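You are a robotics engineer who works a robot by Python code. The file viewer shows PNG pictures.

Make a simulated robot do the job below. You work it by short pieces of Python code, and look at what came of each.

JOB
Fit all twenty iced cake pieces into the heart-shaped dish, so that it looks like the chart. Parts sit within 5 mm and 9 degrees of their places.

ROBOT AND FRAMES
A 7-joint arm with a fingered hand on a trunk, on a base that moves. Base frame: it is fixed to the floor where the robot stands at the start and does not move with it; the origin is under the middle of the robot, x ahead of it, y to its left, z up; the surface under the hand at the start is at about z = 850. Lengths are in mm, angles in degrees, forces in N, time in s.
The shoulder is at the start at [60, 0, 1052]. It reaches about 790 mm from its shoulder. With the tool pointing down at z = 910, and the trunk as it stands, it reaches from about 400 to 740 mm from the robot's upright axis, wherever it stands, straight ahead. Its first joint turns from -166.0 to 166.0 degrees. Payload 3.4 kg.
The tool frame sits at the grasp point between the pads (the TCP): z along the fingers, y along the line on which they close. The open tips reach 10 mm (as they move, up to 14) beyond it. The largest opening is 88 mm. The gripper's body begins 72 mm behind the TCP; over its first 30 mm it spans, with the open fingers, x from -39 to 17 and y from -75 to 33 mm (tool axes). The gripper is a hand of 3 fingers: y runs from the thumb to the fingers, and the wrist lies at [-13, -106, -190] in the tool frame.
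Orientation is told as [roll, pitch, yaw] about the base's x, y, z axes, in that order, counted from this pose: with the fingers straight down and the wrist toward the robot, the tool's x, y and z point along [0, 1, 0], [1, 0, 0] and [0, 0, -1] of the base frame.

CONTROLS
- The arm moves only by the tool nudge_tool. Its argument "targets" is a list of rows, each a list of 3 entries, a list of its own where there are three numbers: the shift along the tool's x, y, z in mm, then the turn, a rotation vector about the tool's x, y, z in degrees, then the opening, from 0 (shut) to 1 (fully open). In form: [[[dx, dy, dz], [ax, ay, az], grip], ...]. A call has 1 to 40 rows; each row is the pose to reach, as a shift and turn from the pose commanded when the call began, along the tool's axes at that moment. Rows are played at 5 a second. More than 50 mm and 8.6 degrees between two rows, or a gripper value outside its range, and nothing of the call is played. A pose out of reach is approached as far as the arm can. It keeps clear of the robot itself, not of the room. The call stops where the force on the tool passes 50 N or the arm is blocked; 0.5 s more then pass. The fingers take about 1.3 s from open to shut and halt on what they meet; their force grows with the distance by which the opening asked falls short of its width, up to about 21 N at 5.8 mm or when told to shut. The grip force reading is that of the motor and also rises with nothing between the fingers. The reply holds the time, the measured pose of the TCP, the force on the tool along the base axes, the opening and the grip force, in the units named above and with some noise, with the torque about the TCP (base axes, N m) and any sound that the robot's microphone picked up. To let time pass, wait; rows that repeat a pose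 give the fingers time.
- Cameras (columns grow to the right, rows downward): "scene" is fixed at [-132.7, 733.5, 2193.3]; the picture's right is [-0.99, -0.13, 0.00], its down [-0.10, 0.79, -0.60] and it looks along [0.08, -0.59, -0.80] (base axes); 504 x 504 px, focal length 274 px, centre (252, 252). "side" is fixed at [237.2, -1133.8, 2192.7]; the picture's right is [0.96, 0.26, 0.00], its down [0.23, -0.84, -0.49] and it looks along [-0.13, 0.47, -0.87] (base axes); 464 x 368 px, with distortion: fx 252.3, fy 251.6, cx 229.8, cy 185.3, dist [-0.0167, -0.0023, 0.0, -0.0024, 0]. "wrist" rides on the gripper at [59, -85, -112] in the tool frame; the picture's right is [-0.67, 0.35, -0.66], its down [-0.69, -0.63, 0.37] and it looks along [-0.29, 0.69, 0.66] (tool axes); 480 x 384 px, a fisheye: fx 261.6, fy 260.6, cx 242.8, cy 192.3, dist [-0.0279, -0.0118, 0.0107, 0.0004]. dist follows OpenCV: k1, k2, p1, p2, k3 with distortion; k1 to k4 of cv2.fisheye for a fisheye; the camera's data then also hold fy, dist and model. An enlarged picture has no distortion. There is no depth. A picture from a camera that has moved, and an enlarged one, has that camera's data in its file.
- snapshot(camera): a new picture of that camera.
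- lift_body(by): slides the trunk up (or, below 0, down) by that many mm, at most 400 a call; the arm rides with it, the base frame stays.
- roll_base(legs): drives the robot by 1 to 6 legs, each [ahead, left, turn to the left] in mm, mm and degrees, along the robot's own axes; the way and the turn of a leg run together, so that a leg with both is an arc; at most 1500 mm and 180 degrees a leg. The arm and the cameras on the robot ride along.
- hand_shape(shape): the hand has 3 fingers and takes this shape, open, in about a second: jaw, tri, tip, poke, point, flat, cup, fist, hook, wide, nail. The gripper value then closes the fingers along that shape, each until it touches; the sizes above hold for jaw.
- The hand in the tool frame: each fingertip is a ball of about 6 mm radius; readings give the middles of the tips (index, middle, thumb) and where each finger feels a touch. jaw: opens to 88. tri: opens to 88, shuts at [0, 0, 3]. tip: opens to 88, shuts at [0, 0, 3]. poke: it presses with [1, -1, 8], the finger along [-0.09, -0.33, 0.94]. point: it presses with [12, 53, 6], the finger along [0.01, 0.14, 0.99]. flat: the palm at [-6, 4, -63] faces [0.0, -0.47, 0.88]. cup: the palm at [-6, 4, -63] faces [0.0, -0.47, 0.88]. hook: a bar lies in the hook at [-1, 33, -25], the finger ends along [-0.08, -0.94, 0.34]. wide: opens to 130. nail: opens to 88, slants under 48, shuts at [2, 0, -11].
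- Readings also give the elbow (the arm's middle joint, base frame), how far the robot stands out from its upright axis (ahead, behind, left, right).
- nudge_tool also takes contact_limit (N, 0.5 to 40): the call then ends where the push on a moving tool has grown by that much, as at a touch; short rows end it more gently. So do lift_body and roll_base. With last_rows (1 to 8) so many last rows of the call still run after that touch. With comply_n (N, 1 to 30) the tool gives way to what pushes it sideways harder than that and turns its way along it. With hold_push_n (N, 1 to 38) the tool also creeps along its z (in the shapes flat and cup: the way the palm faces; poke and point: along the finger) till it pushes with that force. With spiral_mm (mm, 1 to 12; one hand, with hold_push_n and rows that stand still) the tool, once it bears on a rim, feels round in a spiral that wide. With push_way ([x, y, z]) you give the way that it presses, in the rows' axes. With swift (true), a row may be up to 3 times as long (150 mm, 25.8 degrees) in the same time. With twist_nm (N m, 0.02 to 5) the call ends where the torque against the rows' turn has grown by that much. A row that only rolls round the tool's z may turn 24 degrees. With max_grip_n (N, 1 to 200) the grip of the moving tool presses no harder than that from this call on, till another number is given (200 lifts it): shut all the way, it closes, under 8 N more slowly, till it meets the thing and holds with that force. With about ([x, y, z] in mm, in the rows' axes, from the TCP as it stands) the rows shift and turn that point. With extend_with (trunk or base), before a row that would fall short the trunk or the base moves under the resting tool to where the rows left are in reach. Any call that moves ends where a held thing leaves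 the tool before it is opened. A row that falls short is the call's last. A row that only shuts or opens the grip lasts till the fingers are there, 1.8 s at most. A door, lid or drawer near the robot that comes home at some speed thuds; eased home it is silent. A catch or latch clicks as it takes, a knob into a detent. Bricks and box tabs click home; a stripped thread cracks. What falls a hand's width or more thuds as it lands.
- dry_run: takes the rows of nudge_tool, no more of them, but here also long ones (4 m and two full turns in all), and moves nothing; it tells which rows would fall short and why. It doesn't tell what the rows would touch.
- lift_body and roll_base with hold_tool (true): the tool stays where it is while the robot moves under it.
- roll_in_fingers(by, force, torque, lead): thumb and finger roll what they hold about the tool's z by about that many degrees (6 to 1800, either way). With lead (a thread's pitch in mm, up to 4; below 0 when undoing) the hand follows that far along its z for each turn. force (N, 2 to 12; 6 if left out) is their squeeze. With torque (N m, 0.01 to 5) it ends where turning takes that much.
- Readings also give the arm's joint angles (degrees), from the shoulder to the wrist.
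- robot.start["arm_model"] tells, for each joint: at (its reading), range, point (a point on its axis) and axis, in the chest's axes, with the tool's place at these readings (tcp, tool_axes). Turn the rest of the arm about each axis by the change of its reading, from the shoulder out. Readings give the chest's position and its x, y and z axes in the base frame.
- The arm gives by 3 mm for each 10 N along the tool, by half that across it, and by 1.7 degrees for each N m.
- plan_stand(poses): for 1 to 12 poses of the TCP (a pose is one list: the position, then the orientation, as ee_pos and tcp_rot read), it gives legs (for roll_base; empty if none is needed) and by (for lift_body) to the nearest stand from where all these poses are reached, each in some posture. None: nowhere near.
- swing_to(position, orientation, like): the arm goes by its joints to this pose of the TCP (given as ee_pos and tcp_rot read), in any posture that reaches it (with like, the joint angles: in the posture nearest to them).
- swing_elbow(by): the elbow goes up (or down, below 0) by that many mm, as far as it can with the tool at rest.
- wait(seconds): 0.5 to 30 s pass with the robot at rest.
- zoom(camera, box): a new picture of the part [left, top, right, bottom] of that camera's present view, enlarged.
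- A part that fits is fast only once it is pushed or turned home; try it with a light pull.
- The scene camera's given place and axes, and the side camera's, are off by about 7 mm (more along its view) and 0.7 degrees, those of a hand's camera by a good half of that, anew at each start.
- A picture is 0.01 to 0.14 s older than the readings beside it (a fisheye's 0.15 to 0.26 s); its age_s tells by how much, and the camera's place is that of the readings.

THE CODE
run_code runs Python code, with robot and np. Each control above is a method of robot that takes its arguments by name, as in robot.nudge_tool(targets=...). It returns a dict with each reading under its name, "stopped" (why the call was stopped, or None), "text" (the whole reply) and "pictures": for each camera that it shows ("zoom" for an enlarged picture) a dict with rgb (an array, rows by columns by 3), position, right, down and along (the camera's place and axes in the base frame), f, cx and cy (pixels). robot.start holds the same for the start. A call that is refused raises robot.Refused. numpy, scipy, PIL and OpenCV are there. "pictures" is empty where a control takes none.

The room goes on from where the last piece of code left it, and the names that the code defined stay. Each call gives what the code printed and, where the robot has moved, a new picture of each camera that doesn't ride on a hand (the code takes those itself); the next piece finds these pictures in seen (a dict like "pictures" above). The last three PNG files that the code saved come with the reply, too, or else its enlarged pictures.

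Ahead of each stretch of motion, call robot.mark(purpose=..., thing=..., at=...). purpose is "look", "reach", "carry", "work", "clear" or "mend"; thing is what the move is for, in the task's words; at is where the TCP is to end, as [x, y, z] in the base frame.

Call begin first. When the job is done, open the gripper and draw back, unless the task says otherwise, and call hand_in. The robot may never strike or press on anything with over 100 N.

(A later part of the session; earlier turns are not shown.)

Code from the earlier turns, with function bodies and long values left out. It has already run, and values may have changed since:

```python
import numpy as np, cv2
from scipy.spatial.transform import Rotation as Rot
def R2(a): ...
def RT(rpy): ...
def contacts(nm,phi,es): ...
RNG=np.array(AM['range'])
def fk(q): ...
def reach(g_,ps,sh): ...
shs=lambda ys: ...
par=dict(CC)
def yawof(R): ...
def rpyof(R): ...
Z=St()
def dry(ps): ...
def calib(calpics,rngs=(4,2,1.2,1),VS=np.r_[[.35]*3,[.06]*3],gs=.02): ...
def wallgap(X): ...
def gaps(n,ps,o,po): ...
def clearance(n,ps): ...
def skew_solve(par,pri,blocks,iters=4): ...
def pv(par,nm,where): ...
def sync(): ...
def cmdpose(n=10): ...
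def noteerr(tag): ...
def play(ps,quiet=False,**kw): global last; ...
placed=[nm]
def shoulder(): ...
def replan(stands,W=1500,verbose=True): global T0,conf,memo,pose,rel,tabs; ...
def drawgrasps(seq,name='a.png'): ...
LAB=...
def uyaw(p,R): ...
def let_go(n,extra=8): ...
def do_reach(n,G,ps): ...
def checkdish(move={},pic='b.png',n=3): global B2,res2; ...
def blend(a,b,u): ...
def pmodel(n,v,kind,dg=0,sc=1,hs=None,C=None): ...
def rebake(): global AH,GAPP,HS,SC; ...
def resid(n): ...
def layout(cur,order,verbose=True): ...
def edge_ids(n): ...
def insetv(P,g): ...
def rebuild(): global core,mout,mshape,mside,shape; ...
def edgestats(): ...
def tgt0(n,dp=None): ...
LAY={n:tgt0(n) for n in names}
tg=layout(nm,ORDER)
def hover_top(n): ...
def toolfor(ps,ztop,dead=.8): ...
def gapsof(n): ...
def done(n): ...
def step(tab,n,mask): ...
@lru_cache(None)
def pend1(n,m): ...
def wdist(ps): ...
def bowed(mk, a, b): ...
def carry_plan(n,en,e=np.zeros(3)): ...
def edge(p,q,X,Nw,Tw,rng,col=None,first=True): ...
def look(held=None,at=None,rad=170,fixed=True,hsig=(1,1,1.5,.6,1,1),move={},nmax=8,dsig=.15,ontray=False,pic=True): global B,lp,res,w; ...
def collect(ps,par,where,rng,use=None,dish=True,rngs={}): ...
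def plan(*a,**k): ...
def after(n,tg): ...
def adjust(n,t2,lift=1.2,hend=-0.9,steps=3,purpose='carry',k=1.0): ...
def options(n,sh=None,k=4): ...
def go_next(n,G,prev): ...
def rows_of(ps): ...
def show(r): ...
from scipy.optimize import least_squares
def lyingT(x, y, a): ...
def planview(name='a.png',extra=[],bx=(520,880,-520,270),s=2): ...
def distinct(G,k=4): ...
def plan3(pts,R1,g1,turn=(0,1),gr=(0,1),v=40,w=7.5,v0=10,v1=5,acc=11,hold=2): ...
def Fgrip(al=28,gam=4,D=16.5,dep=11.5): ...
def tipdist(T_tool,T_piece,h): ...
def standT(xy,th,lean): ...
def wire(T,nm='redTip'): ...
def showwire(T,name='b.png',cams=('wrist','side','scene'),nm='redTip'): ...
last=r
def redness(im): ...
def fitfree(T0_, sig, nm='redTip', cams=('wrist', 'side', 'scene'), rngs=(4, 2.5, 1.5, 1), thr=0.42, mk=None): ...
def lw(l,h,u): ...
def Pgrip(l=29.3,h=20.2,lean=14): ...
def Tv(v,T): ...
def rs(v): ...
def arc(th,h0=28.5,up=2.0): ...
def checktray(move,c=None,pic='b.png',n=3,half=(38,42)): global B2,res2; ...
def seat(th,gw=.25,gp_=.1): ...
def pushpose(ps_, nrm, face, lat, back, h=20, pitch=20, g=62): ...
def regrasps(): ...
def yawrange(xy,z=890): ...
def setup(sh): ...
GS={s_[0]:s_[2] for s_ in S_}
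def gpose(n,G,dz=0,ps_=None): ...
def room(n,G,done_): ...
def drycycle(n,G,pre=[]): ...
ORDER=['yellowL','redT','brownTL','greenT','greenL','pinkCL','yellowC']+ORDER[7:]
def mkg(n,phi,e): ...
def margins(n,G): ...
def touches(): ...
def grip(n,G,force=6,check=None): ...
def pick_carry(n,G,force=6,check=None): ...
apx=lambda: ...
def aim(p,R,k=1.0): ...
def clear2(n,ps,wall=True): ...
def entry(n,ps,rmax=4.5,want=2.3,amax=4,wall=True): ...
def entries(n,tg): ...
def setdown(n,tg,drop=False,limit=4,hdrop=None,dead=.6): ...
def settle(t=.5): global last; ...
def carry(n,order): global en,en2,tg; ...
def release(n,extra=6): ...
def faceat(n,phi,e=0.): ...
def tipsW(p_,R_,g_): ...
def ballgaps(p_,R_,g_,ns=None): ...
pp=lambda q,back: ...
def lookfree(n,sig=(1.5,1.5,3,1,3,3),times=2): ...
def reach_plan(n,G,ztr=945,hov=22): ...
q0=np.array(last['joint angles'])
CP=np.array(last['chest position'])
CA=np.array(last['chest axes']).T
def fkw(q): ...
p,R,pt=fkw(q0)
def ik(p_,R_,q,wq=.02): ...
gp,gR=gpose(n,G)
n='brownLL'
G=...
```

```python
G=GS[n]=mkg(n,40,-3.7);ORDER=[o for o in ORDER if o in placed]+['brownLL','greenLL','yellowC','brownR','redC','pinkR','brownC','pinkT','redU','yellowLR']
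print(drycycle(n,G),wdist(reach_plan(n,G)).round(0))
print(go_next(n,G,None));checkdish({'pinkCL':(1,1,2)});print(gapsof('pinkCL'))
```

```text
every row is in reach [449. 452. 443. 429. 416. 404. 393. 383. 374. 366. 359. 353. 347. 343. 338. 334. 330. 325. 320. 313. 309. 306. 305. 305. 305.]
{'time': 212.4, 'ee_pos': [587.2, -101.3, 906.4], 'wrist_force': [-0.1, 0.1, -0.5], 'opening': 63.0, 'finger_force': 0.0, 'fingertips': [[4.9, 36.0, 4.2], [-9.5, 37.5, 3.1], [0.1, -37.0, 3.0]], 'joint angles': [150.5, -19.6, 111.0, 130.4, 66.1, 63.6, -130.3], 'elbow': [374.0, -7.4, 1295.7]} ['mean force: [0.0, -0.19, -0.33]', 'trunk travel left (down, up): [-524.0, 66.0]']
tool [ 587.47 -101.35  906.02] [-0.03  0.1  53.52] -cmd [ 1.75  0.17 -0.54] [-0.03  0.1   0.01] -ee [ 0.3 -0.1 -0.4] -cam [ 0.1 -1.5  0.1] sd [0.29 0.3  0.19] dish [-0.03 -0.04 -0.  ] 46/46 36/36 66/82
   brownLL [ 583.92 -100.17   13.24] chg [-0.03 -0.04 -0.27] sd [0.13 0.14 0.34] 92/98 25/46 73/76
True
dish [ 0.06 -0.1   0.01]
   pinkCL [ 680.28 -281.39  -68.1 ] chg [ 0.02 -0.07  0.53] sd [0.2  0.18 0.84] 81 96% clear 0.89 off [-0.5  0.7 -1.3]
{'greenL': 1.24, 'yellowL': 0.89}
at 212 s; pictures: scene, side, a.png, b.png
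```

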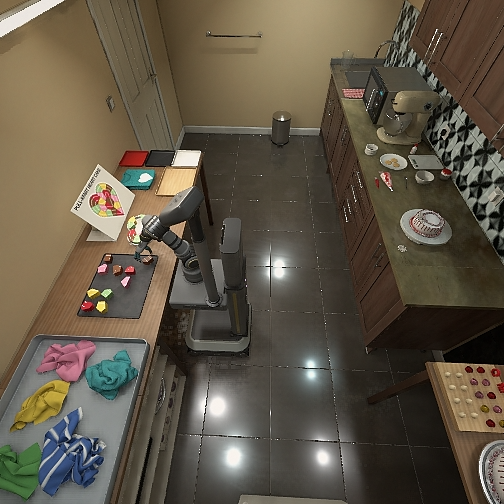

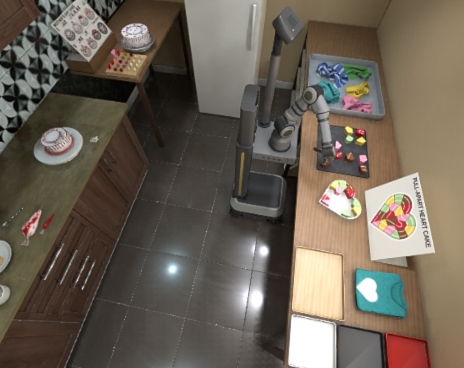

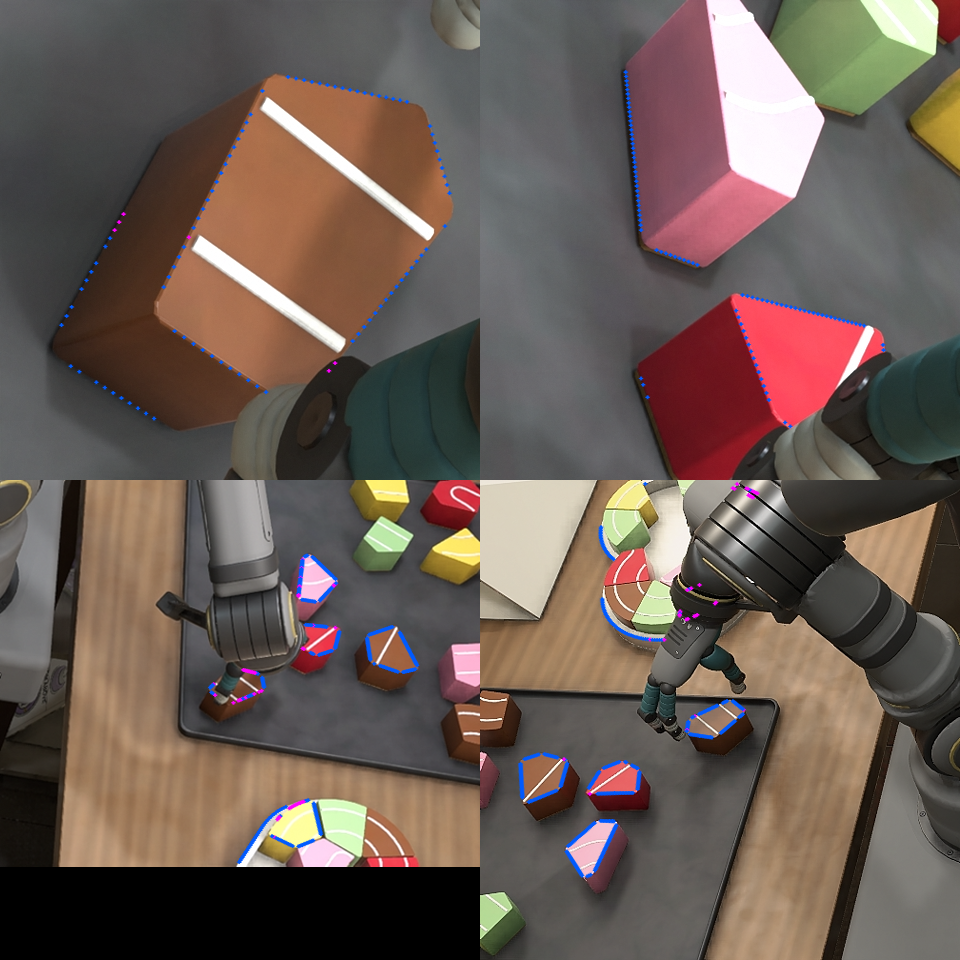

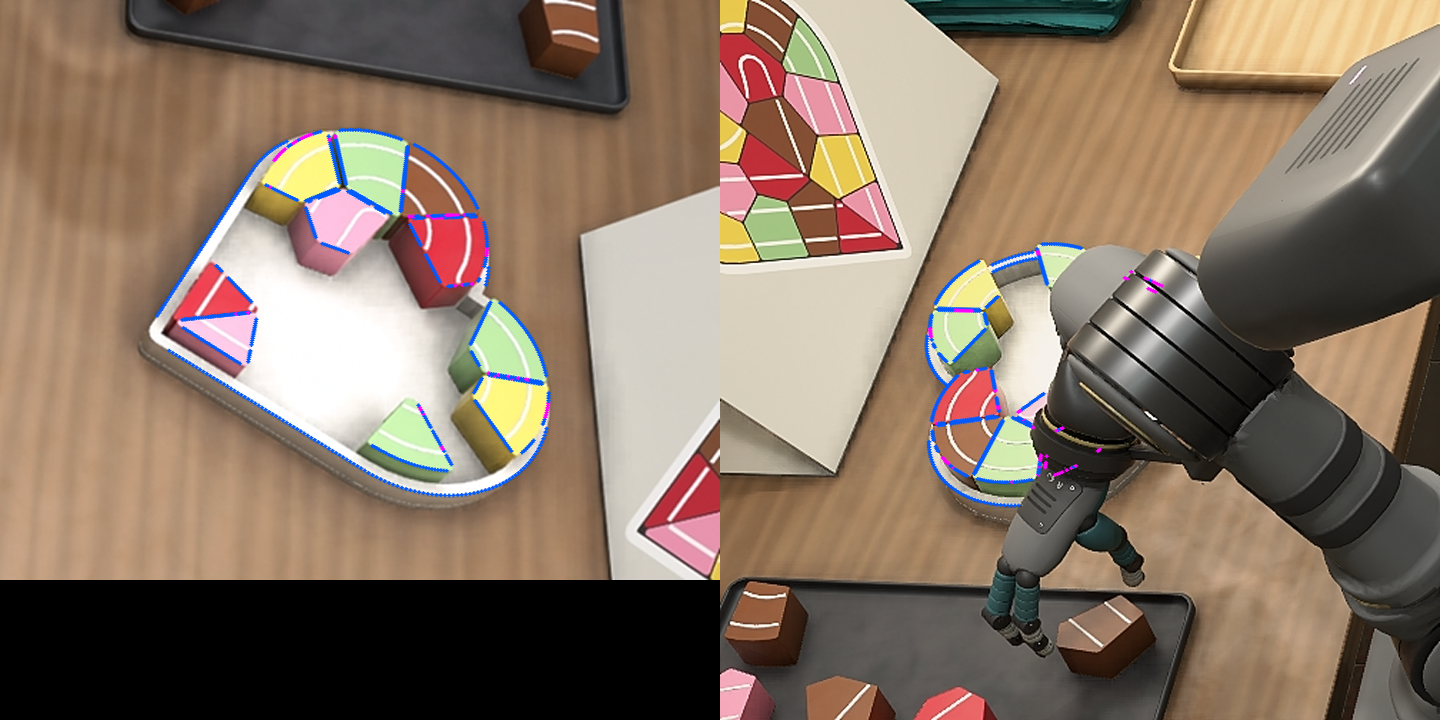

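```python
def chain(items):
    def leg(a,b):
        dy=uyaw(b[0],b[1])-uyaw(a[0],a[1]);k=int(max(3,abs(dy)//30+1));return [(a[0]+(b[0]-a[0])*u,RT([0,0,yawof(a[1])+dy*u]),.5) for u in np.arange(1,k+1)/k]
    up=lambda q,h=50:(q[0]+[0,0,h],q[1],.5);cur=(Z.p,Z.R);ps=[];marks=[]
    for m,G_ in items:
        A=gpose(m,G_);B_=gpose(m,G_,2,LAY[m])
        if np.linalg.norm(cur[0]-A[0])>40: ps+=[up(cur)]+leg(up(cur),up(A))
        ps+=[up(A,0),up(A,60)];marks.append(len(ps));ps+=leg(up(A,60),up(B_,60))+[up(B_,0)];marks.append(len(ps));cur=B_
    return marks,robot.dry_run(targets=rows_of(ps))['text'].split('\n')[0][:170]
print(chain([(n,G)]))
for m in ('greenLL','yellowC','yellowLR','redC'): print(m,chain([(n,G),(m,GS[m])]))
print(robot.dry_run(targets=[[[0,0,0],[0,0,0],.7]]).keys())
```

```text
([2, 6], 'would fall short: row 6 (row 6: joint 1 at its end (1 is at the shoulder); short by 40.0 mm and 0.0 degrees; another posture of the arm reaches the last pose; with extend')
greenLL ([2, 6, 12, 17], 'would fall short: row 6, 16, 17 (row 6: joint 1 at its end (1 is at the shoulder); short by 40.0 mm and 0.0 degrees; another posture of the arm reaches the last pose; wit')
yellowC ([2, 6, 12, 17], 'would fall short: row 6, 16, 17 (row 6: joint 1 at its end (1 is at the shoulder); short by 40.0 mm and 0.0 degrees; another posture of the arm reaches the last pose; wit')
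yellowLR ([2, 6, 12, 16], 'would fall short: row 6, 15, 16 (row 6: joint 1 at its end (1 is at the shoulder); short by 40.0 mm and 0.0 degrees; another posture of the arm reaches the last pose; wit')
redC ([2, 6, 14, 21], 'would fall short: row 6 (row 6: joint 1 at its end (1 is at the shoulder); short by 40.0 mm and 0.0 degrees; another posture of the arm reaches the last pose; with extend')
dict_keys(['stopped', 'text', 'every row is in reach', 'fingertips at the last pose, as now bent (base frame)', 'pictures'])
at 212 s; pictures: scene, side
```

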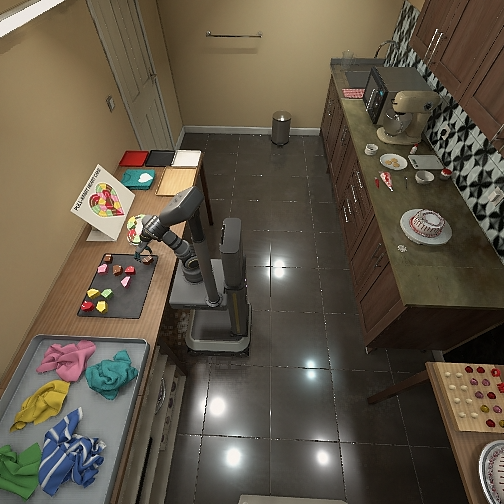

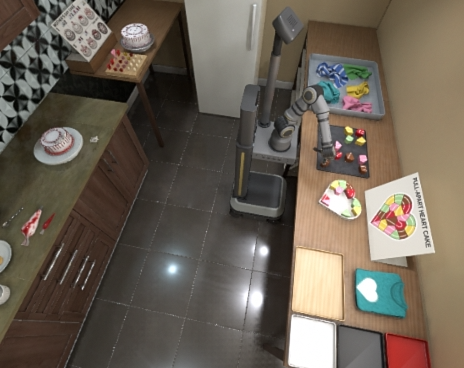

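```python
A=gpose(n,G);B_=gpose(n,G,0,LAY[n]);keepZ=(Z.p.copy(),Z.R.copy(),Z.g)
def carrypath(H,Bw,u=.35):
    Z.p,Z.R,Z.g=A[0].copy(),A[1],.6
    a=A[0]+[0,0,62];b=B_[0]+[0,0,74];m=a+(b-a)*u;v=shoulder()-m[:2];m=m+np.r_[v/np.linalg.norm(v)*Bw,H]
    ps=plan([a,m,b,B_[0]+[0,0,40]],B_[1],.6,dyaw=uyaw(*B_)-uyaw(*A),turn=(42,18),v0=8,v1=3,acc=10)
    Z.p,Z.R,Z.g=keepZ;return [(A[0],A[1],.6)]+ps+[(B_[0],B_[1],.6)]
for H,Bw in ((0,0),(0,40),(0,80),(50,0),(50,50),(100,0),(100,50),(50,100),(100,100),(160,50)):
    ps=carrypath(H,Bw);print(H,Bw,len(ps),wdist(ps).min().round(),dry(ps)[:120])
```

```text
0 0 19 303.0 would fall short: row 15, 16, 17, 18, 19 (row 15: joint 1 at its end (1 is at the shoulder); short by 6.0 mm and 1.0 deg
0 40 19 303.0 would fall short: row 15, 16, 19 (row 15: joint 1 at its end (1 is at the shoulder); short by 7.0 mm and 0.0 degrees; an
0 80 19 280.0 every row is in reach
50 0 19 303.0 would fall short: row 15, 16, 17, 18, 19 (row 15: joint 1 at its end (1 is at the shoulder); short by 7.0 mm and 1.0 deg
50 50 19 303.0 would fall short: row 15, 19 (row 15: joint 1 at its end (1 is at the shoulder); short by 7.0 mm and 1.0 degrees; anothe
100 0 19 303.0 would fall short: row 15, 16, 17, 18, 19 (row 15: joint 1 at its end (1 is at the shoulder); short by 7.0 mm and 1.0 deg
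100 50 19 303.0 would fall short: row 15, 19 (row 15: joint 1 at its end (1 is at the shoulder); short by 7.0 mm and 0.0 degrees; anothe
50 100 19 272.0 would fall short: row 15, 16, 19 (row 15: joint 1 at its end (1 is at the shoulder); short by 7.0 mm and 0.0 degrees; an
100 100 19 287.0 would fall short: row 15, 16, 17, 19 (row 15: joint 1 at its end (1 is at the shoulder); short by 6.0 mm and 0.0 degrees
160 50 20 303.0 every row is in reach
at 212 s; pictures: scene, side
```

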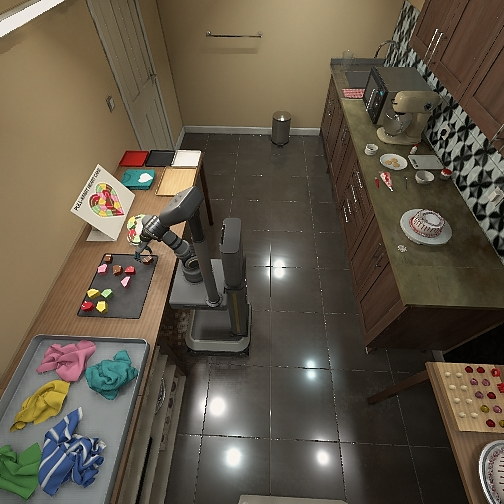

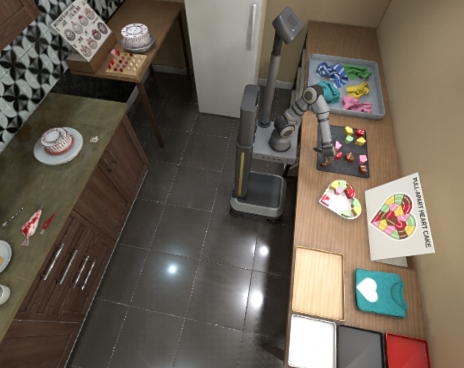

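```python
st1=shs(-145)
for m in ORDER[len([o for o in ORDER if o in placed]):]: print(m,np.r_[reach(GS[m],par[m],st1)+reach(GS[m],LAY[m],st1)].round(),end=' | ')
q0=np.array(last['joint angles']);CP=np.array(last['chest position']);CA=np.array(last['chest axes']).T
ZS=975.;qa=ik(np.r_[Z.p[:2],ZS],Z.R,q0);print('\nraised',qa.round(0))
CP=CP+CA@[0,-105,0];gp,gR=gpose(n,G);pe=np.r_[gp[:2]-[1.8,0],ZS]
for seed in ([100,30,80,135,0,30,-75],[130,20,100,135,0,30,-90],[80,25,70,135,-10,25,-70]):
    qb=ik(pe,gR,np.array(seed,float));path=[fkw(qa+(qb-qa)*u) for u in np.linspace(0,1,9)]
    print(qb.round(0),'elbow',path[-1][2][3].round(0));print('   ',[p_[0].round(0).astype(int).tolist() for p_ in path],[int(np.degrees(np.arccos(-p_[1][2,2]))) for p_ in path])
```

```text
brownLL [268.  65. 300.   6.] | greenLL [468. -65. 426. 110.] | yellowC [ 555.  -78.  526. -138.] | brownR [554.  95. 459. -41.] | redC [408.  96. 356. -54.] | pinkR [539. -98. 537. 111.] | brownC [ 525.  119.  521. -133.] | pinkT [334. -33. 423. -50.] | redU [ 528.    4.  558. -127.] | yellowLR [467. -23. 360.  30.] | 
raised [ 126.  -24.   81.  126.   63.   77. -122.]
[121.  34. 116. 137.  -0.  37. -56.] elbow [ 252. -276. 1275.]
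code147:8: RuntimeWarning: invalid value encountered in arccos
  print(qb.round(0),'elbow',path[-1][2][3].round(0));print('   ',[p_[0].round(0).astype(int).tolist() for p_ in path],[int(np.degrees(np.arccos(-p_[1][2,2]))) for p_ in path])
Traceback (most recent call last):
  File "code147", line 8, in <module>
    print(qb.round(0),'elbow',path[-1][2][3].round(0));print('   ',[p_[0].round(0).astype(int).tolist() for p_ in path],[int(np.degrees(np.arccos(-p_[1][2,2]))) for p_ in path])
                                                                                                                         ~~~^^^^^^^^^^^^^^^^^^^^^^^^^^^^^^^^^^^^
ValueError: cannot convert float NaN to integer
at 212 s; pictures: none, as the robot has not moved
```

```python
for seed in ([100,30,80,135,0,30,-75],[130,20,100,135,0,30,-90],[80,25,70,135,-10,25,-70],[100,15,70,140,20,30,-100]):
    qb=ik(pe,gR,np.array(seed,float));path=[fkw(qa+(qb-qa)*u) for u in np.linspace(0,1,9)]
    print(qb.round(0),'elbow',path[-1][2][3].round(0));print('   ',[p_[0].round(0).astype(int).tolist() for p_ in path],[int(np.degrees(np.arccos(min(1,-p_[1][2,2])))) for p_ in path])
```

```text
[121.  34. 116. 137.  -0.  37. -56.] elbow [ 252. -276. 1275.]
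    [[594, -206, 975], [578, -192, 960], [564, -179, 949], [555, -166, 942], [551, -154, 939], [553, -143, 939], [560, -130, 945], [572, -117, 956], [586, -102, 975]] [0, 6, 11, 14, 15, 14, 11, 6, 0]
[129.  27. 121. 137.  13.  37. -67.] elbow [ 251. -244. 1291.]
    [[594, -206, 975], [582, -193, 959], [571, -179, 948], [564, -166, 941], [561, -153, 939], [562, -140, 940], [567, -127, 946], [575, -115, 958], [586, -102, 975]] [0, 5, 9, 12, 13, 12, 9, 5, 0]
[118.  38. 114. 137.  -8.  37. -49.] elbow [ 253. -292. 1265.]
    [[594, -206, 975], [575, -192, 960], [560, -178, 949], [549, -166, 942], [545, -155, 939], [548, -144, 939], [556, -132, 944], [570, -118, 955], [586, -102, 975]] [0, 7, 13, 16, 17, 15, 12, 7, 0]
[  71.  -20.   50.  137.   61.   60. -105.] elbow [ 281.  -70. 1303.]
    [[594, -206, 975], [595, -193, 976], [596, -180, 977], [596, -167, 978], [595, -154, 978], [594, -141, 978], [592, -128, 978], [589, -115, 977], [586, -102, 975]] [0, 0, 1, 1, 1, 1, 0, 0, 0]
at 212 s; pictures: none, as the robot has not moved
```

```python
CP=np.array(last['chest position']);ZS=975.
qa=ik(np.r_[Z.p[:2],ZS],Z.R,q0);pe=np.r_[Z.p[:2],ZS];qb=ik(pe,gR,np.array([110,30,85,132,0,35,-75.]));path=[fkw(qa+(qb-qa)*u) for u in np.linspace(0,1,9)]
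print(qb.round(0),[p_[0].round(0).astype(int).tolist() for p_ in path],[int(np.degrees(np.arccos(min(1,-p_[1][2,2])))) for p_ in path])
if min(p_[0][2] for p_ in path)>930:
    robot.mark(purpose='mend',thing=LAB[n],at=pe.round().tolist())
    r=play([(Z.p+[0,0,h_],Z.R,Z.g) for h_ in (15,42,62,ZS-Z.p[2])])
    try:
        r=robot.swing_to(position=pe.tolist(),orientation=rpyof(gR).tolist(),like=qb.round(1).tolist());last=r;show(r)
        Z.p,Z.R=cmdpose();print(Z.p,rpyof(Z.R));print(chain([(n,G),('greenLL',GS['greenLL'])]))
    except robot.Refused as ex: print('refused',ex)
```

```text
[123.  34. 100. 126.   2.  48. -74.] [[586, -102, 975], [573, -98, 970], [563, -95, 966], [557, -94, 963], [554, -95, 962], [556, -96, 961], [562, -97, 963], [572, -99, 968], [586, -102, 975]] [0, 4, 7, 9, 10, 9, 7, 4, 0]
{'time': 214.3, 'ee_pos': [585.7, -101.4, 974.9], 'wrist_force': [-0.1, 0.8, 0.0], 'opening': 63.0, 'finger_force': 0.1, 'fingertips': [[4.9, 36.0, 4.2], [-9.5, 37.5, 3.1], [0.1, -37.0, 3.0]], 'joint angles': [135.3, 10.4, 103.5, 126.4, 32.8, 54.4, -99.9], 'elbow': [273.9, -88.4, 1309.4]} ['trunk travel left (down, up): [-524.0, 66.0]']
{'time': 215.6, 'ee_pos': [585.6, -102.1, 974.9], 'wrist_force': [0.0, -0.5, -0.2], 'opening': 63.0, 'finger_force': 0.1, 'fingertips': [[4.9, 36.0, 4.2], [-9.5, 37.5, 3.1], [0.1, -37.0, 3.0]], 'joint angles': [122.0, 35.7, 99.8, 126.4, -0.4, 48.0, -72.5], 'elbow': [237.3, -188.2, 1266.5]} ['trunk travel left (down, up): [-524.0, 66.0]']
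[ 585.55723067 -101.59566379  975.27840317] [-0.08177065  0.07537889 53.26956943]
([6, 10, 16, 21], 'every row is in reach')
at 216 s; pictures: scene, side
```

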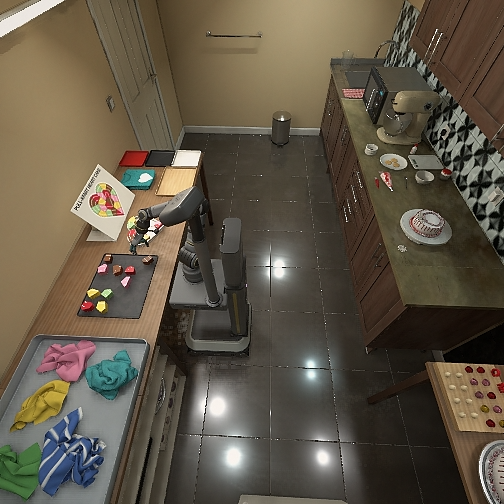

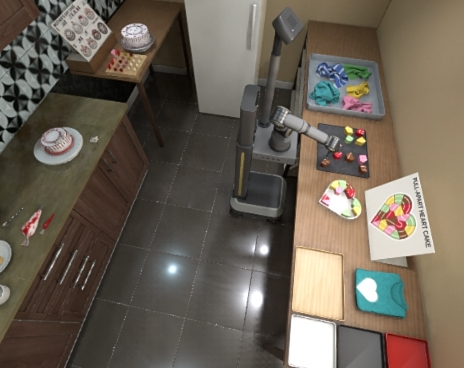

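```python
hp,hR=gpose(n,G,22);hp=hp-[1.8,0,0]
ps=plan([hp],hR,Z.g,v0=10,v1=3,acc=10);do_reach(n,G,ps)
print(grip(n,G,6));print(touches())
```

```text
{'time': 217.3, 'ee_pos': [586.7, -101.6, 905.2], 'wrist_force': [0.3, 0.4, -0.4], 'opening': 63.0, 'finger_force': 0.1, 'fingertips': [[4.9, 36.0, 4.2], [-9.5, 37.5, 3.1], [0.1, -37.0, 3.0]], 'joint angles': [110.2, 39.1, 83.7, 130.4, -4.5, 36.9, -76.4], 'elbow': [264.5, -211.4, 1250.5]} ['mean force: [0.35, 0.19, -0.07]', 'trunk travel left (down, up): [-524.0, 66.0]']
tool [ 588.03 -101.65  905.7 ] [-0.02  0.15 53.47] -cmd [ 2.35 -0.08 -0.86] [-0.02  0.15  0.22] -ee [ 1.3 -0.1  0.5] -cam [ 0.5 -1.9 -0.3] sd [0.29 0.28 0.17] dish [ 0.01 -0.02  0.  ] 46/46 36/36 105/106
   brownLL [ 583.93 -100.12   13.38] chg [0.01 0.05 0.14] sd [0.13 0.14 0.33] 88/94 26/43 71/75
{'time': 220.3, 'ee_pos': [585.8, -99.7, 885.1], 'wrist_force': [-0.2, 0.2, 0.4], 'opening': 46.6, 'finger_force': 6.4, 'fingertips': [[4.5, 26.3, 2.9], [-10.3, 26.7, 2.9], [-0.5, -32.0, 1.8]], 'joint angles': [106.8, 41.2, 78.6, 131.1, -6.2, 33.7, -77.4], 'elbow': [273.3, -218.2, 1244.1]} ['mean force: [-0.21, -0.11, 0.22]', 'touch: [[2.8, 22.4, 3.3], [-7.1, 25.4, 2.2], [1.3, -27.4, 1.7]]', 'trunk travel left (down, up): [-524.0, 66.0]']
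tool [ 587.12 -100.53  884.35] [ 0.25 -0.15 53.38] -cmd [ 1.87  1.07 -1.09] [ 0.24 -0.06  0.13] -ee [ 1.3 -0.8 -0.8] -cam [ 0.3 -0.4  0. ] sd [0.27 0.32 0.21] dish [-0.02  0.02  0.01] 46/46 36/36 120/124
   brownLL [ 583.19 -101.07   12.96  888.67   -0.15    0.36] chg [-0.73 -0.95 -0.42 -0.19 -0.15  0.36] sd [0.18 0.17 0.31 0.15 0.3  0.23] 161/166 10/22 55/67
  err [ 1.87  1.07 -1.09] in hand [ 2.8 -2.8 -4.3] planned [ 3.7 -0.1 -4.3] turn 0.4
True
3
at 220 s; pictures: scene, side, a.png
```

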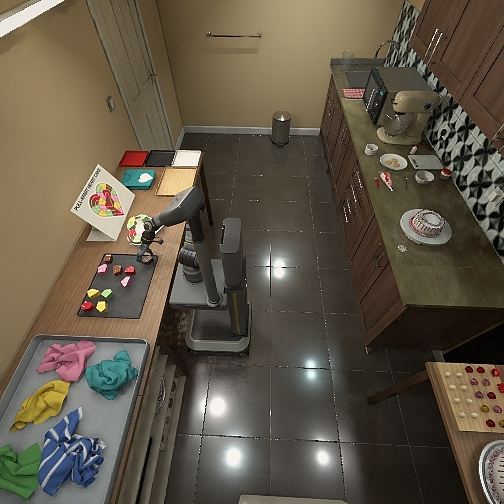

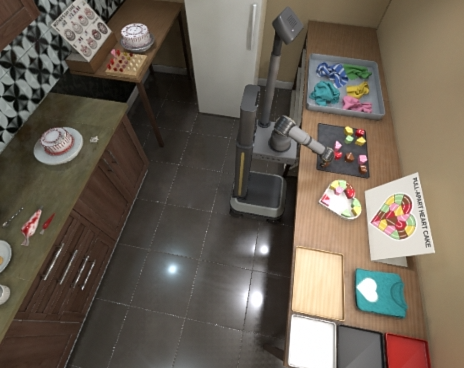

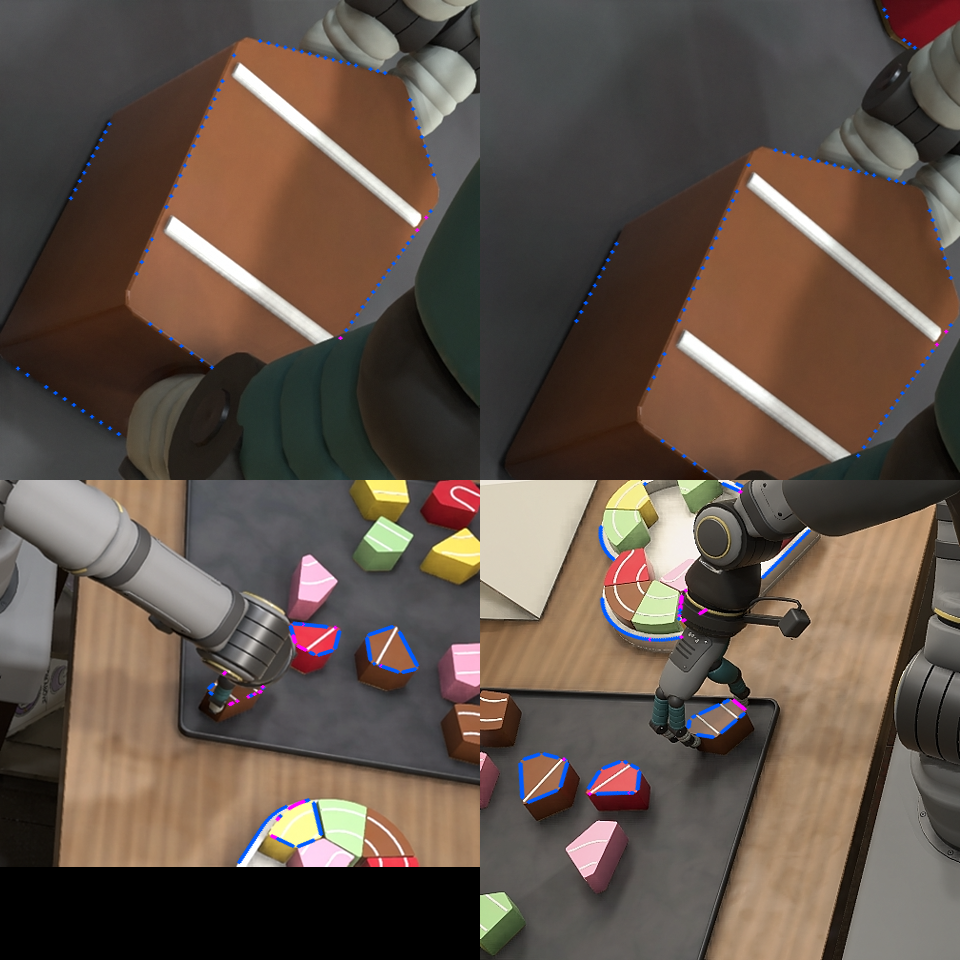

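```python
print(carry(n,ORDER))
```

```text
target brownLL [ 628.86 -332.88  -66.58] off nominal [-1.16 -0.41  0.22] {'redTip': 1.16, 'wall': 0.06} max off 1.2
  least gap at insertion: {'brownLL': 0.1, 'greenLL': 0.7, 'yellowC': 0.3, 'brownR': 0.5, 'redC': 0.8, 'pinkR': -0.0, 'brownC': 0.5, 'pinkT': 0.8, 'redU': 1.0, 'yellowLR': 0.6}
  entry [ 2.04 -0.16 -0.  ] clear 2.33 then [ 2.04 -0.16 -0.  ] clear 2.31
{'time': 223.8, 'ee_pos': [628.7, -335.7, 924.6], 'wrist_force': [-1.4, 0.4, -1.0], 'opening': 44.9, 'finger_force': 5.4, 'fingertips': [[5.3, 26.2, 3.5], [-10.3, 26.5, 3.0], [-0.5, -32.0, 1.8]], 'joint angles': [88.1, 21.3, 42.1, 114.2, -4.8, 14.6, -17.2], 'elbow': [310.8, -152.7, 1281.7]} ['mean force: [-0.27, -0.12, -0.42]', 'touch: [[3.0, 22.9, 2.6], [-7.1, 23.3, 3.0], [0.3, -28.3, 2.3]]', 'trunk travel left (down, up): [-524.0, 66.0]']
tool [ 630.68 -336.24  924.27] [  0.16   0.03 -26.12] -cmd [-0.14 -0.2  -1.4 ] [0.16 0.03 0.04] -ee [ 2.  -0.5 -0.3] -cam [ 0.3 -1.9  0.2] sd [0.16 0.16 0.09] dish [ 0.03 -0.11 -0.  ] 194/194 152/152 194/196
  held brownLL [ 630.38 -333.02  -65.94  928.59    0.7     1.37] slip [ 0.92 -0.54  0.6  -0.01  0.38  0.96] sd [0.13 0.13 0.37 0.18 0.48 0.42] 114/119 49/67 11/29
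   redTip [ 605.19 -358.95  -67.64] chg [ 0.04  0.   -0.01] sd [0.14 0.14 0.39] 30/30 44/44 42/47
  off entry [-0.52  0.02] 0.64 height 37.7 depth -4.3
True
at 224 s; pictures: scene, side, a.png
```

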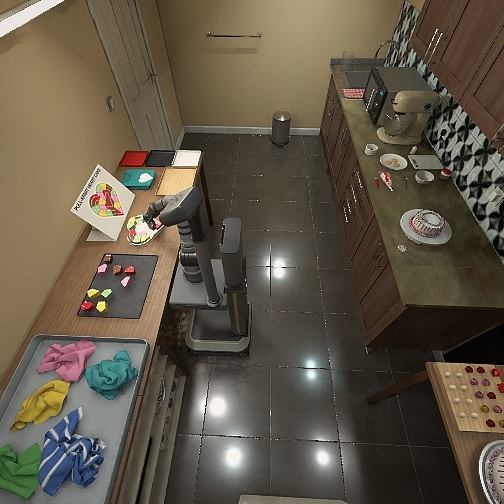

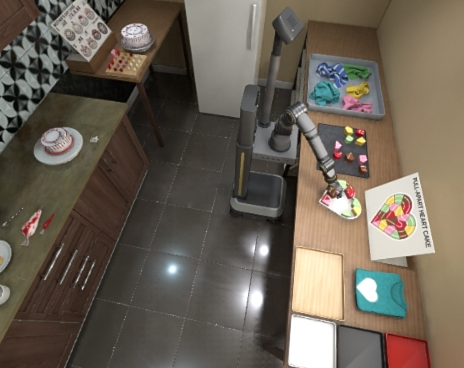

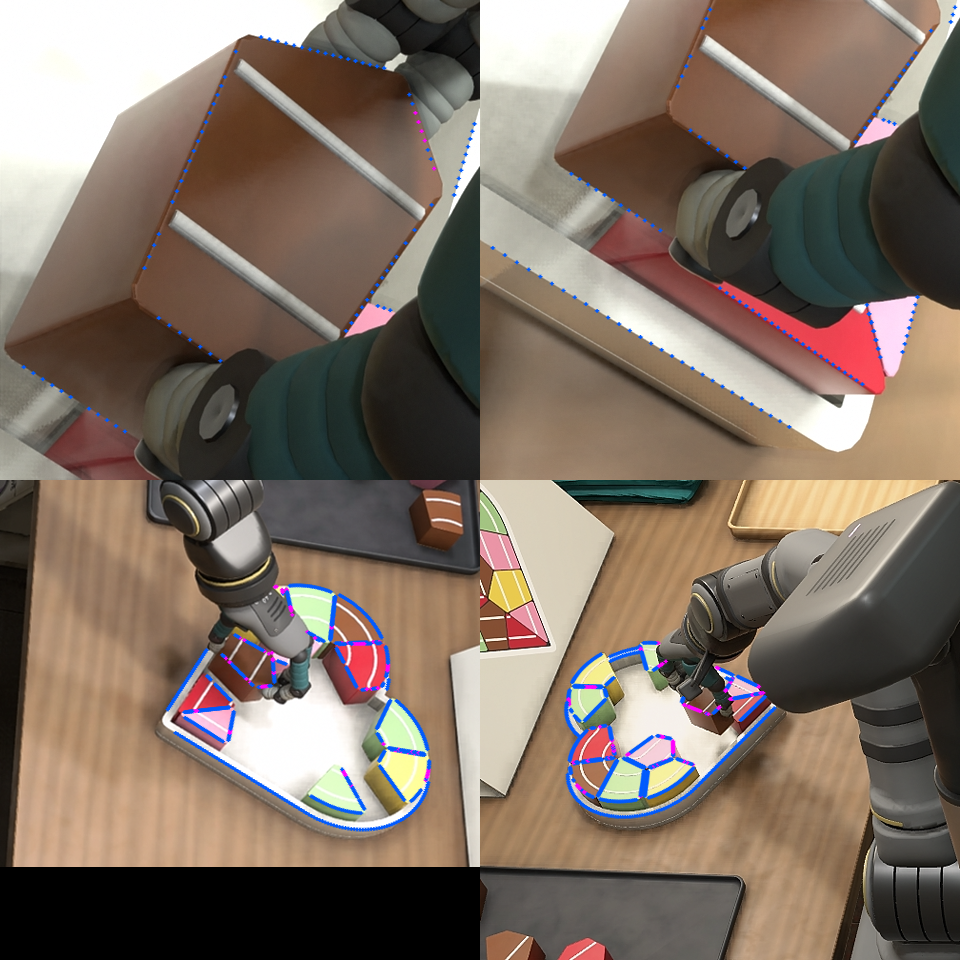

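```python
r=setdown(n,tg)
```

```text
{'time': 227.0, 'ee_pos': [629.5, -334.2, 884.9], 'wrist_force': [-0.3, -0.4, 2.6], 'opening': 45.6, 'finger_force': 5.8, 'fingertips': [[5.3, 26.2, 3.5], [-10.3, 26.5, 3.0], [-0.5, -32.0, 1.8]], 'joint angles': [82.5, 25.5, 35.8, 116.3, -7.5, 7.1, -15.6], 'elbow': [323.7, -168.9, 1273.9]} ['mean force: [-0.41, -0.47, 2.27]', 'touch: [[2.7, 23.5, 3.1], [-6.6, 24.0, 2.9], [0.3, -28.4, 2.4]]', 'trunk travel left (down, up): [-524.0, 66.0]']
tool [ 629.99 -335.56  885.97] [  0.01  -0.73 -26.58] -cmd [ 1.15  0.05 -0.42] [-0.03  0.21  0.2 ] -ee [ 0.5 -1.4  1.1] -cam [-0.6 -2.1 -0.4] sd [0.13 0.13 0.1 ] dish [-0.01  0.01  0.01] 139/139 134/134 166/166
  held brownLL [ 629.66 -332.09  -66.4   890.55    1.31    0.67] slip [-0.    0.21  0.01  0.28  1.07 -0.1 ] sd [0.13 0.14 0.38 0.16 0.43 0.45] 89/95 53/61 11/22
   redTip [ 605.21 -359.04  -67.6 ] chg [ 0.02 -0.09  0.04] sd [0.17 0.15 0.47] 29/29 43/44 42/45
  off target [0.8  0.78] 0.18 height -0.32 gaps {'redTip': 2.26, 'wall': 0.42}
at 227 s; pictures: scene, side, a.png
```

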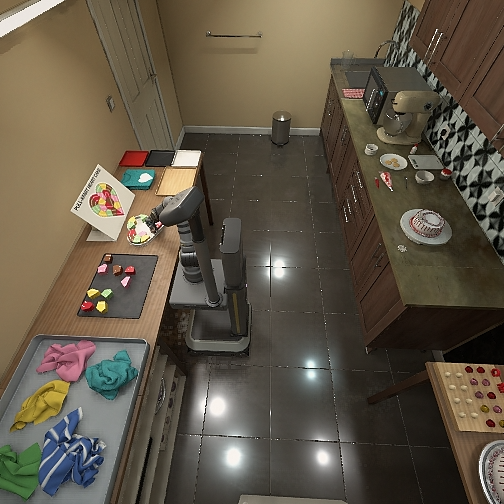

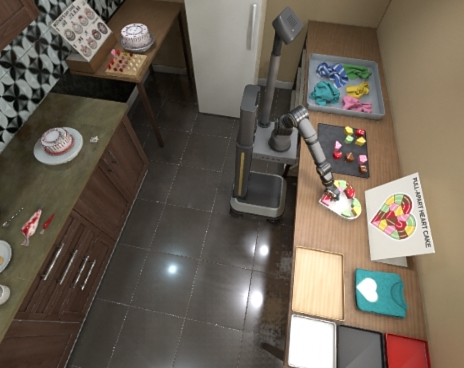

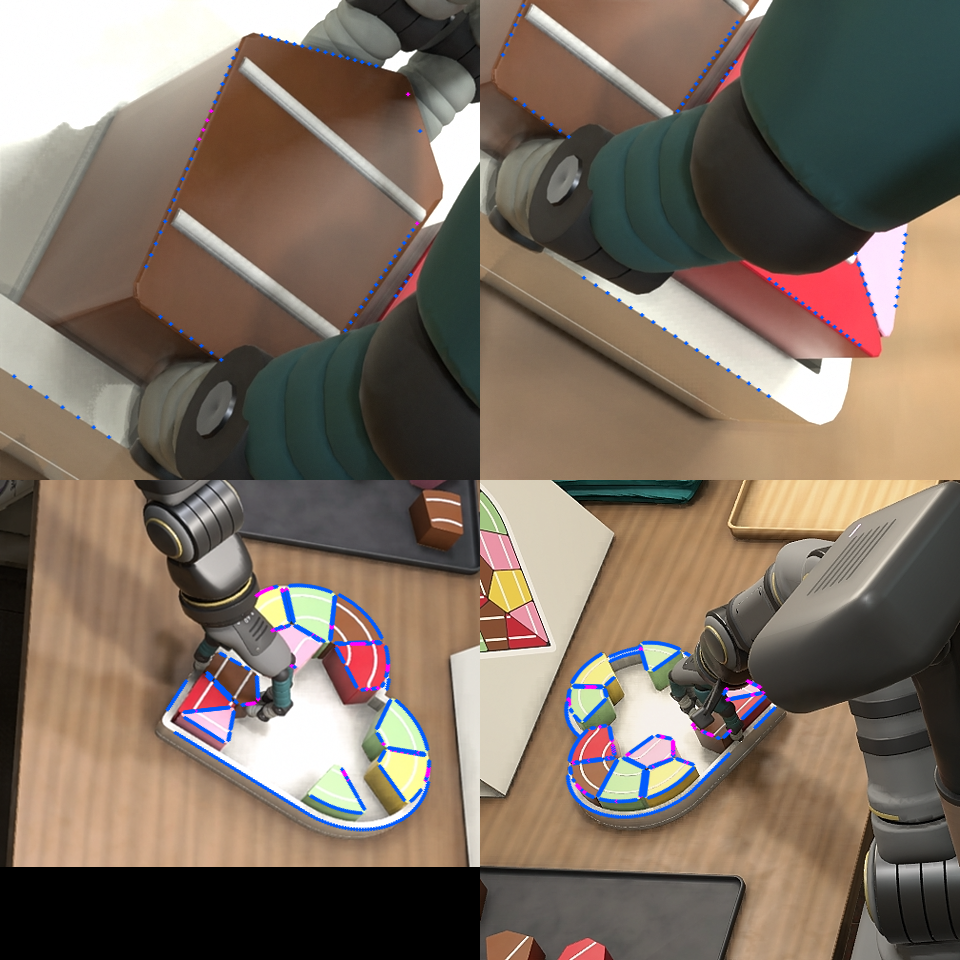

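```python
r=adjust(n,tg+[-.3,-.6,0],lift=1.5,hend=0.0,steps=3)
```

```text
{'time': 228.4, 'ee_pos': [628.2, -336.3, 884.6], 'wrist_force': [1.1, 0.0, 1.8], 'opening': 46.4, 'finger_force': 6.3, 'fingertips': [[5.3, 26.2, 3.5], [-10.3, 26.5, 3.0], [0.8, -31.5, 3.1]], 'joint angles': [83.3, 25.6, 36.3, 116.3, -7.5, 7.2, -16.0], 'elbow': [324.1, -170.4, 1274.5]} ['mean force: [0.4, -0.08, 1.45]', 'touch: [[2.8, 23.0, 2.6], [-7.1, 23.8, 3.7], [1.1, -28.1, 2.6]]', 'trunk travel left (down, up): [-524.0, 66.0]']
tool [ 628.9  -337.58  886.44] [ -0.02  -0.68 -26.62] -cmd [ 1.18 -0.59 -0.28] [-0.04  0.16  0.27] -ee [ 0.7 -1.3  1.8] -cam [-0.3 -1.  -0.2] sd [0.14 0.14 0.12] dish [0.01 0.01 0.01] 148/148 132/132 164/165
  held brownLL [ 629.17 -333.44  -67.83  890.51    2.15    0.07] slip [ 0.59  0.68 -1.4  -0.51  0.84 -0.64] sd [0.13 0.16 0.44 0.19 0.51 0.49] 85/87 30/54 12/22
   redTip [ 605.1  -359.17  -67.53] chg [-0.11 -0.13  0.07] sd [0.15 0.13 0.43] 61/61 41/44 41/45
  off target [0.61 0.04] -1.25 height -0.36 gaps {'redTip': 1.37, 'wall': 0.45}
at 228 s; pictures: scene, side, a.png
```

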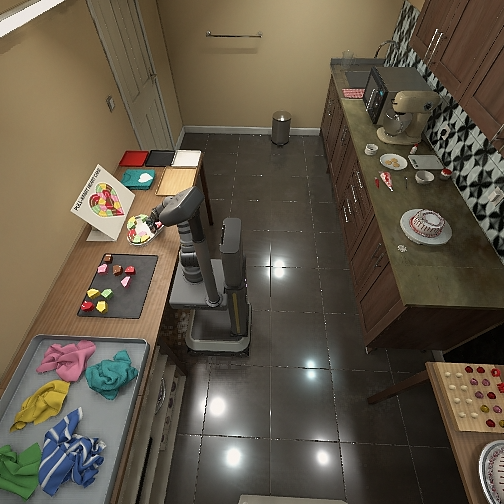

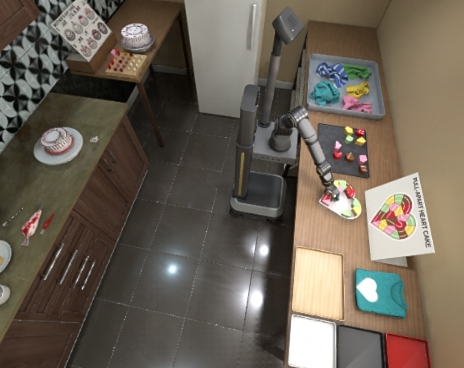

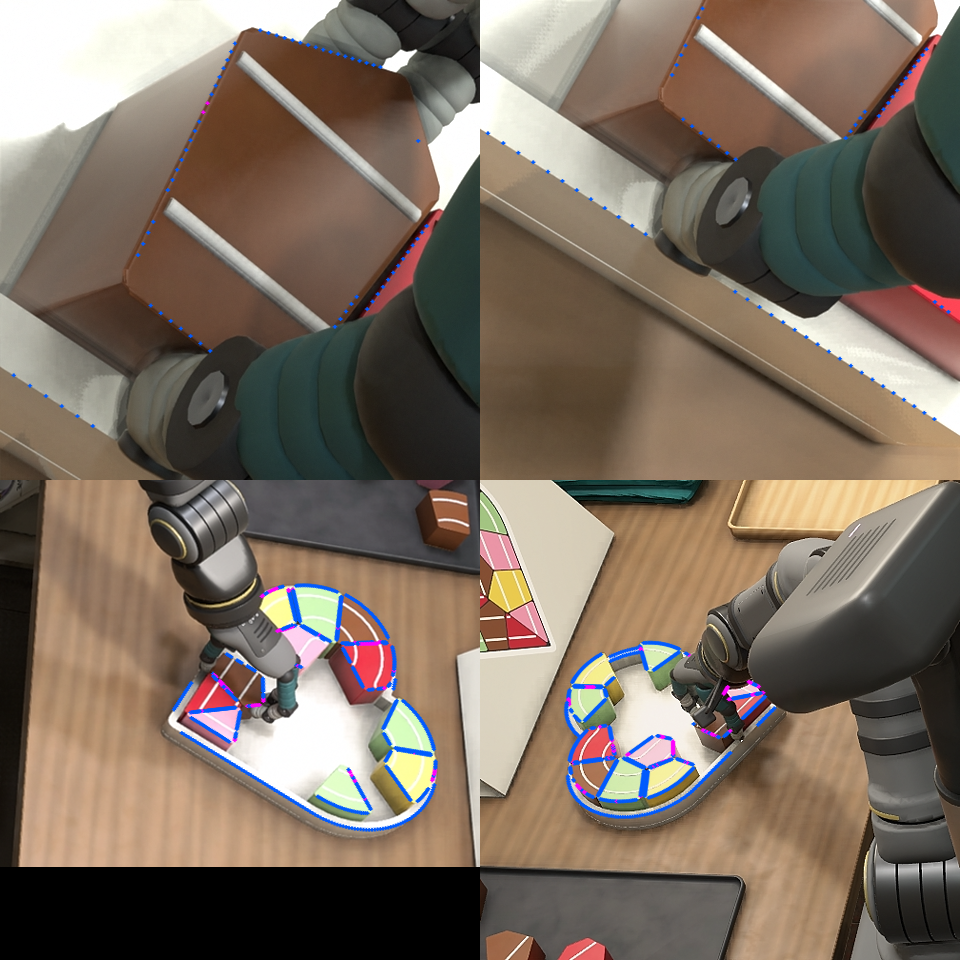

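```python
done(n);prev=n;n='greenLL'
for phi in (138,140,142):
    for e in (1.5,3,4.5): G=mkg(n,phi,e);print(G.round(1),margins(n,G))
G=GS[n]=mkg(n,140,3.2);print(room(n,G,placed),drycycle(n,G),wdist(reach_plan(n,G)).round(0))
print(go_next(n,G,prev));layout(n,ORDER)
```

```text
[  0.  138.    1.5   1.2  40.9  -0.7   3.   -1.3   0.9] [[-12.0, 11.5], [0.0, 0.0], [-12.0, 12.0]]
[  0.  138.    3.    1.2  40.8  -0.7   3.    3.    0.9] [[-12.0, 10.0], [-1.0, 12.0], [-12.0, 12.0]]
[  0.  138.    4.5   1.1  40.7  -0.7   3.    3.    0.9] [[-12.0, 8.5], [-2.5, 12.0], [-12.0, 12.0]]
[  0.  140.    1.5   1.2  40.8  -0.2   1.    1.    2.9] [[-12.0, 10.5], [-0.5, 12.0], [-12.0, 12.0]]
[  0.  140.    3.    1.2  40.7  -0.2   1.    1.    2.9] [[-12.0, 9.0], [-2.0, 12.0], [-12.0, 12.0]]
[  0.  140.    4.5   1.2  40.6  -0.2   1.    1.    2.9] [[-12.0, 7.5], [-3.5, 12.0], [-12.0, 12.0]]
[  0.  142.    1.5   1.2  40.8   0.2  -1.   -1.    4.9] [[-12.0, 9.5], [-1.5, 12.0], [-12.0, 12.0]]
[  0.  142.    3.    1.2  40.7   0.2  -1.   -1.    4.9] [[-12.0, 8.0], [-3.0, 12.0], [-12.0, 12.0]]
[  0.  142.    4.5   1.3  40.6   0.2  -1.   -1.    4.9] [[-12.0, 6.5], [-4.5, 12.0], [-12.0, 12.0]]
({'yellowC': 2.9}, {'yellowL': -16.2, 'pinkCL': -1.1, 'brownLL': -18.3}) every row is in reach [363. 365. 356. 339. 325. 314. 310. 310. 316. 327. 343. 363. 385. 404. 408. 406. 406. 406. 406.]
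{'time': 234.2, 'ee_pos': [724.5, 143.1, 907.8], 'wrist_force': [0.1, 0.0, 0.2], 'opening': 51.7, 'finger_force': 0.1, 'fingertips': [[5.1, 31.2, 3.9], [-9.2, 32.3, 3.1], [-0.4, -32.1, 3.2]], 'joint angles': [12.5, 34.5, 47.5, 104.2, -76.5, 53.7, 102.4], 'elbow': [446.0, -40.5, 1251.9]} ['mean force: [0.25, 0.31, -0.2]', 'trunk travel left (down, up): [-524.0, 66.0]']
tool [725.67 143.23 907.82] [  0.25   0.12 -21.72] -cmd [ 1.58  1.5  -0.14] [ 0.25  0.12 -0.07] -ee [1.2 0.1 0. ] -cam [-0.  -0.6 -0.3] sd [0.13 0.17 0.11] dish [-0.08  0.02  0.01] 65/70 0/0 0/0
   greenLL [722.7  139.42 198.09] chg [-0.07 -0.12 -0.26] sd [0.09 0.1  0.34] 101/102 75/86 56/65
dish [ 0.1  -0.04 -0.01]
   redTip [ 605.13 -359.13  -67.69] chg [ 0.03  0.04 -0.16] sd [0.22 0.17 0.61] 61 91% clear -0.53 off [-1.1 -1.2 -0.9]
   brownLL [ 628.89 -333.    -68.62] chg [-0.28  0.44 -0.79] sd [0.21 0.24 0.77] 58 96% clear -0.10 off [-1.2 -0.4 -1.8]
{'redTip': 1.26, 'wall': -0.1}
True
target greenLL [ 638.82 -295.68  -68.12] off nominal [-0.17 -0.24 -1.33] {'pinkCL': 1.17, 'yellowL': 1.28, 'brownLL': 1.27, 'wall': 0.59} max off 0.9
  least gap at insertion: {'greenLL': 0.6, 'yellowC': 0.3, 'brownR': 0.5, 'redC': 0.8, 'pinkR': -0.0, 'brownC': 0.5, 'pinkT': 0.7, 'redU': 1.0, 'yellowLR': 0.6}
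at 234 s; pictures: scene, side, a.png, b.png
```

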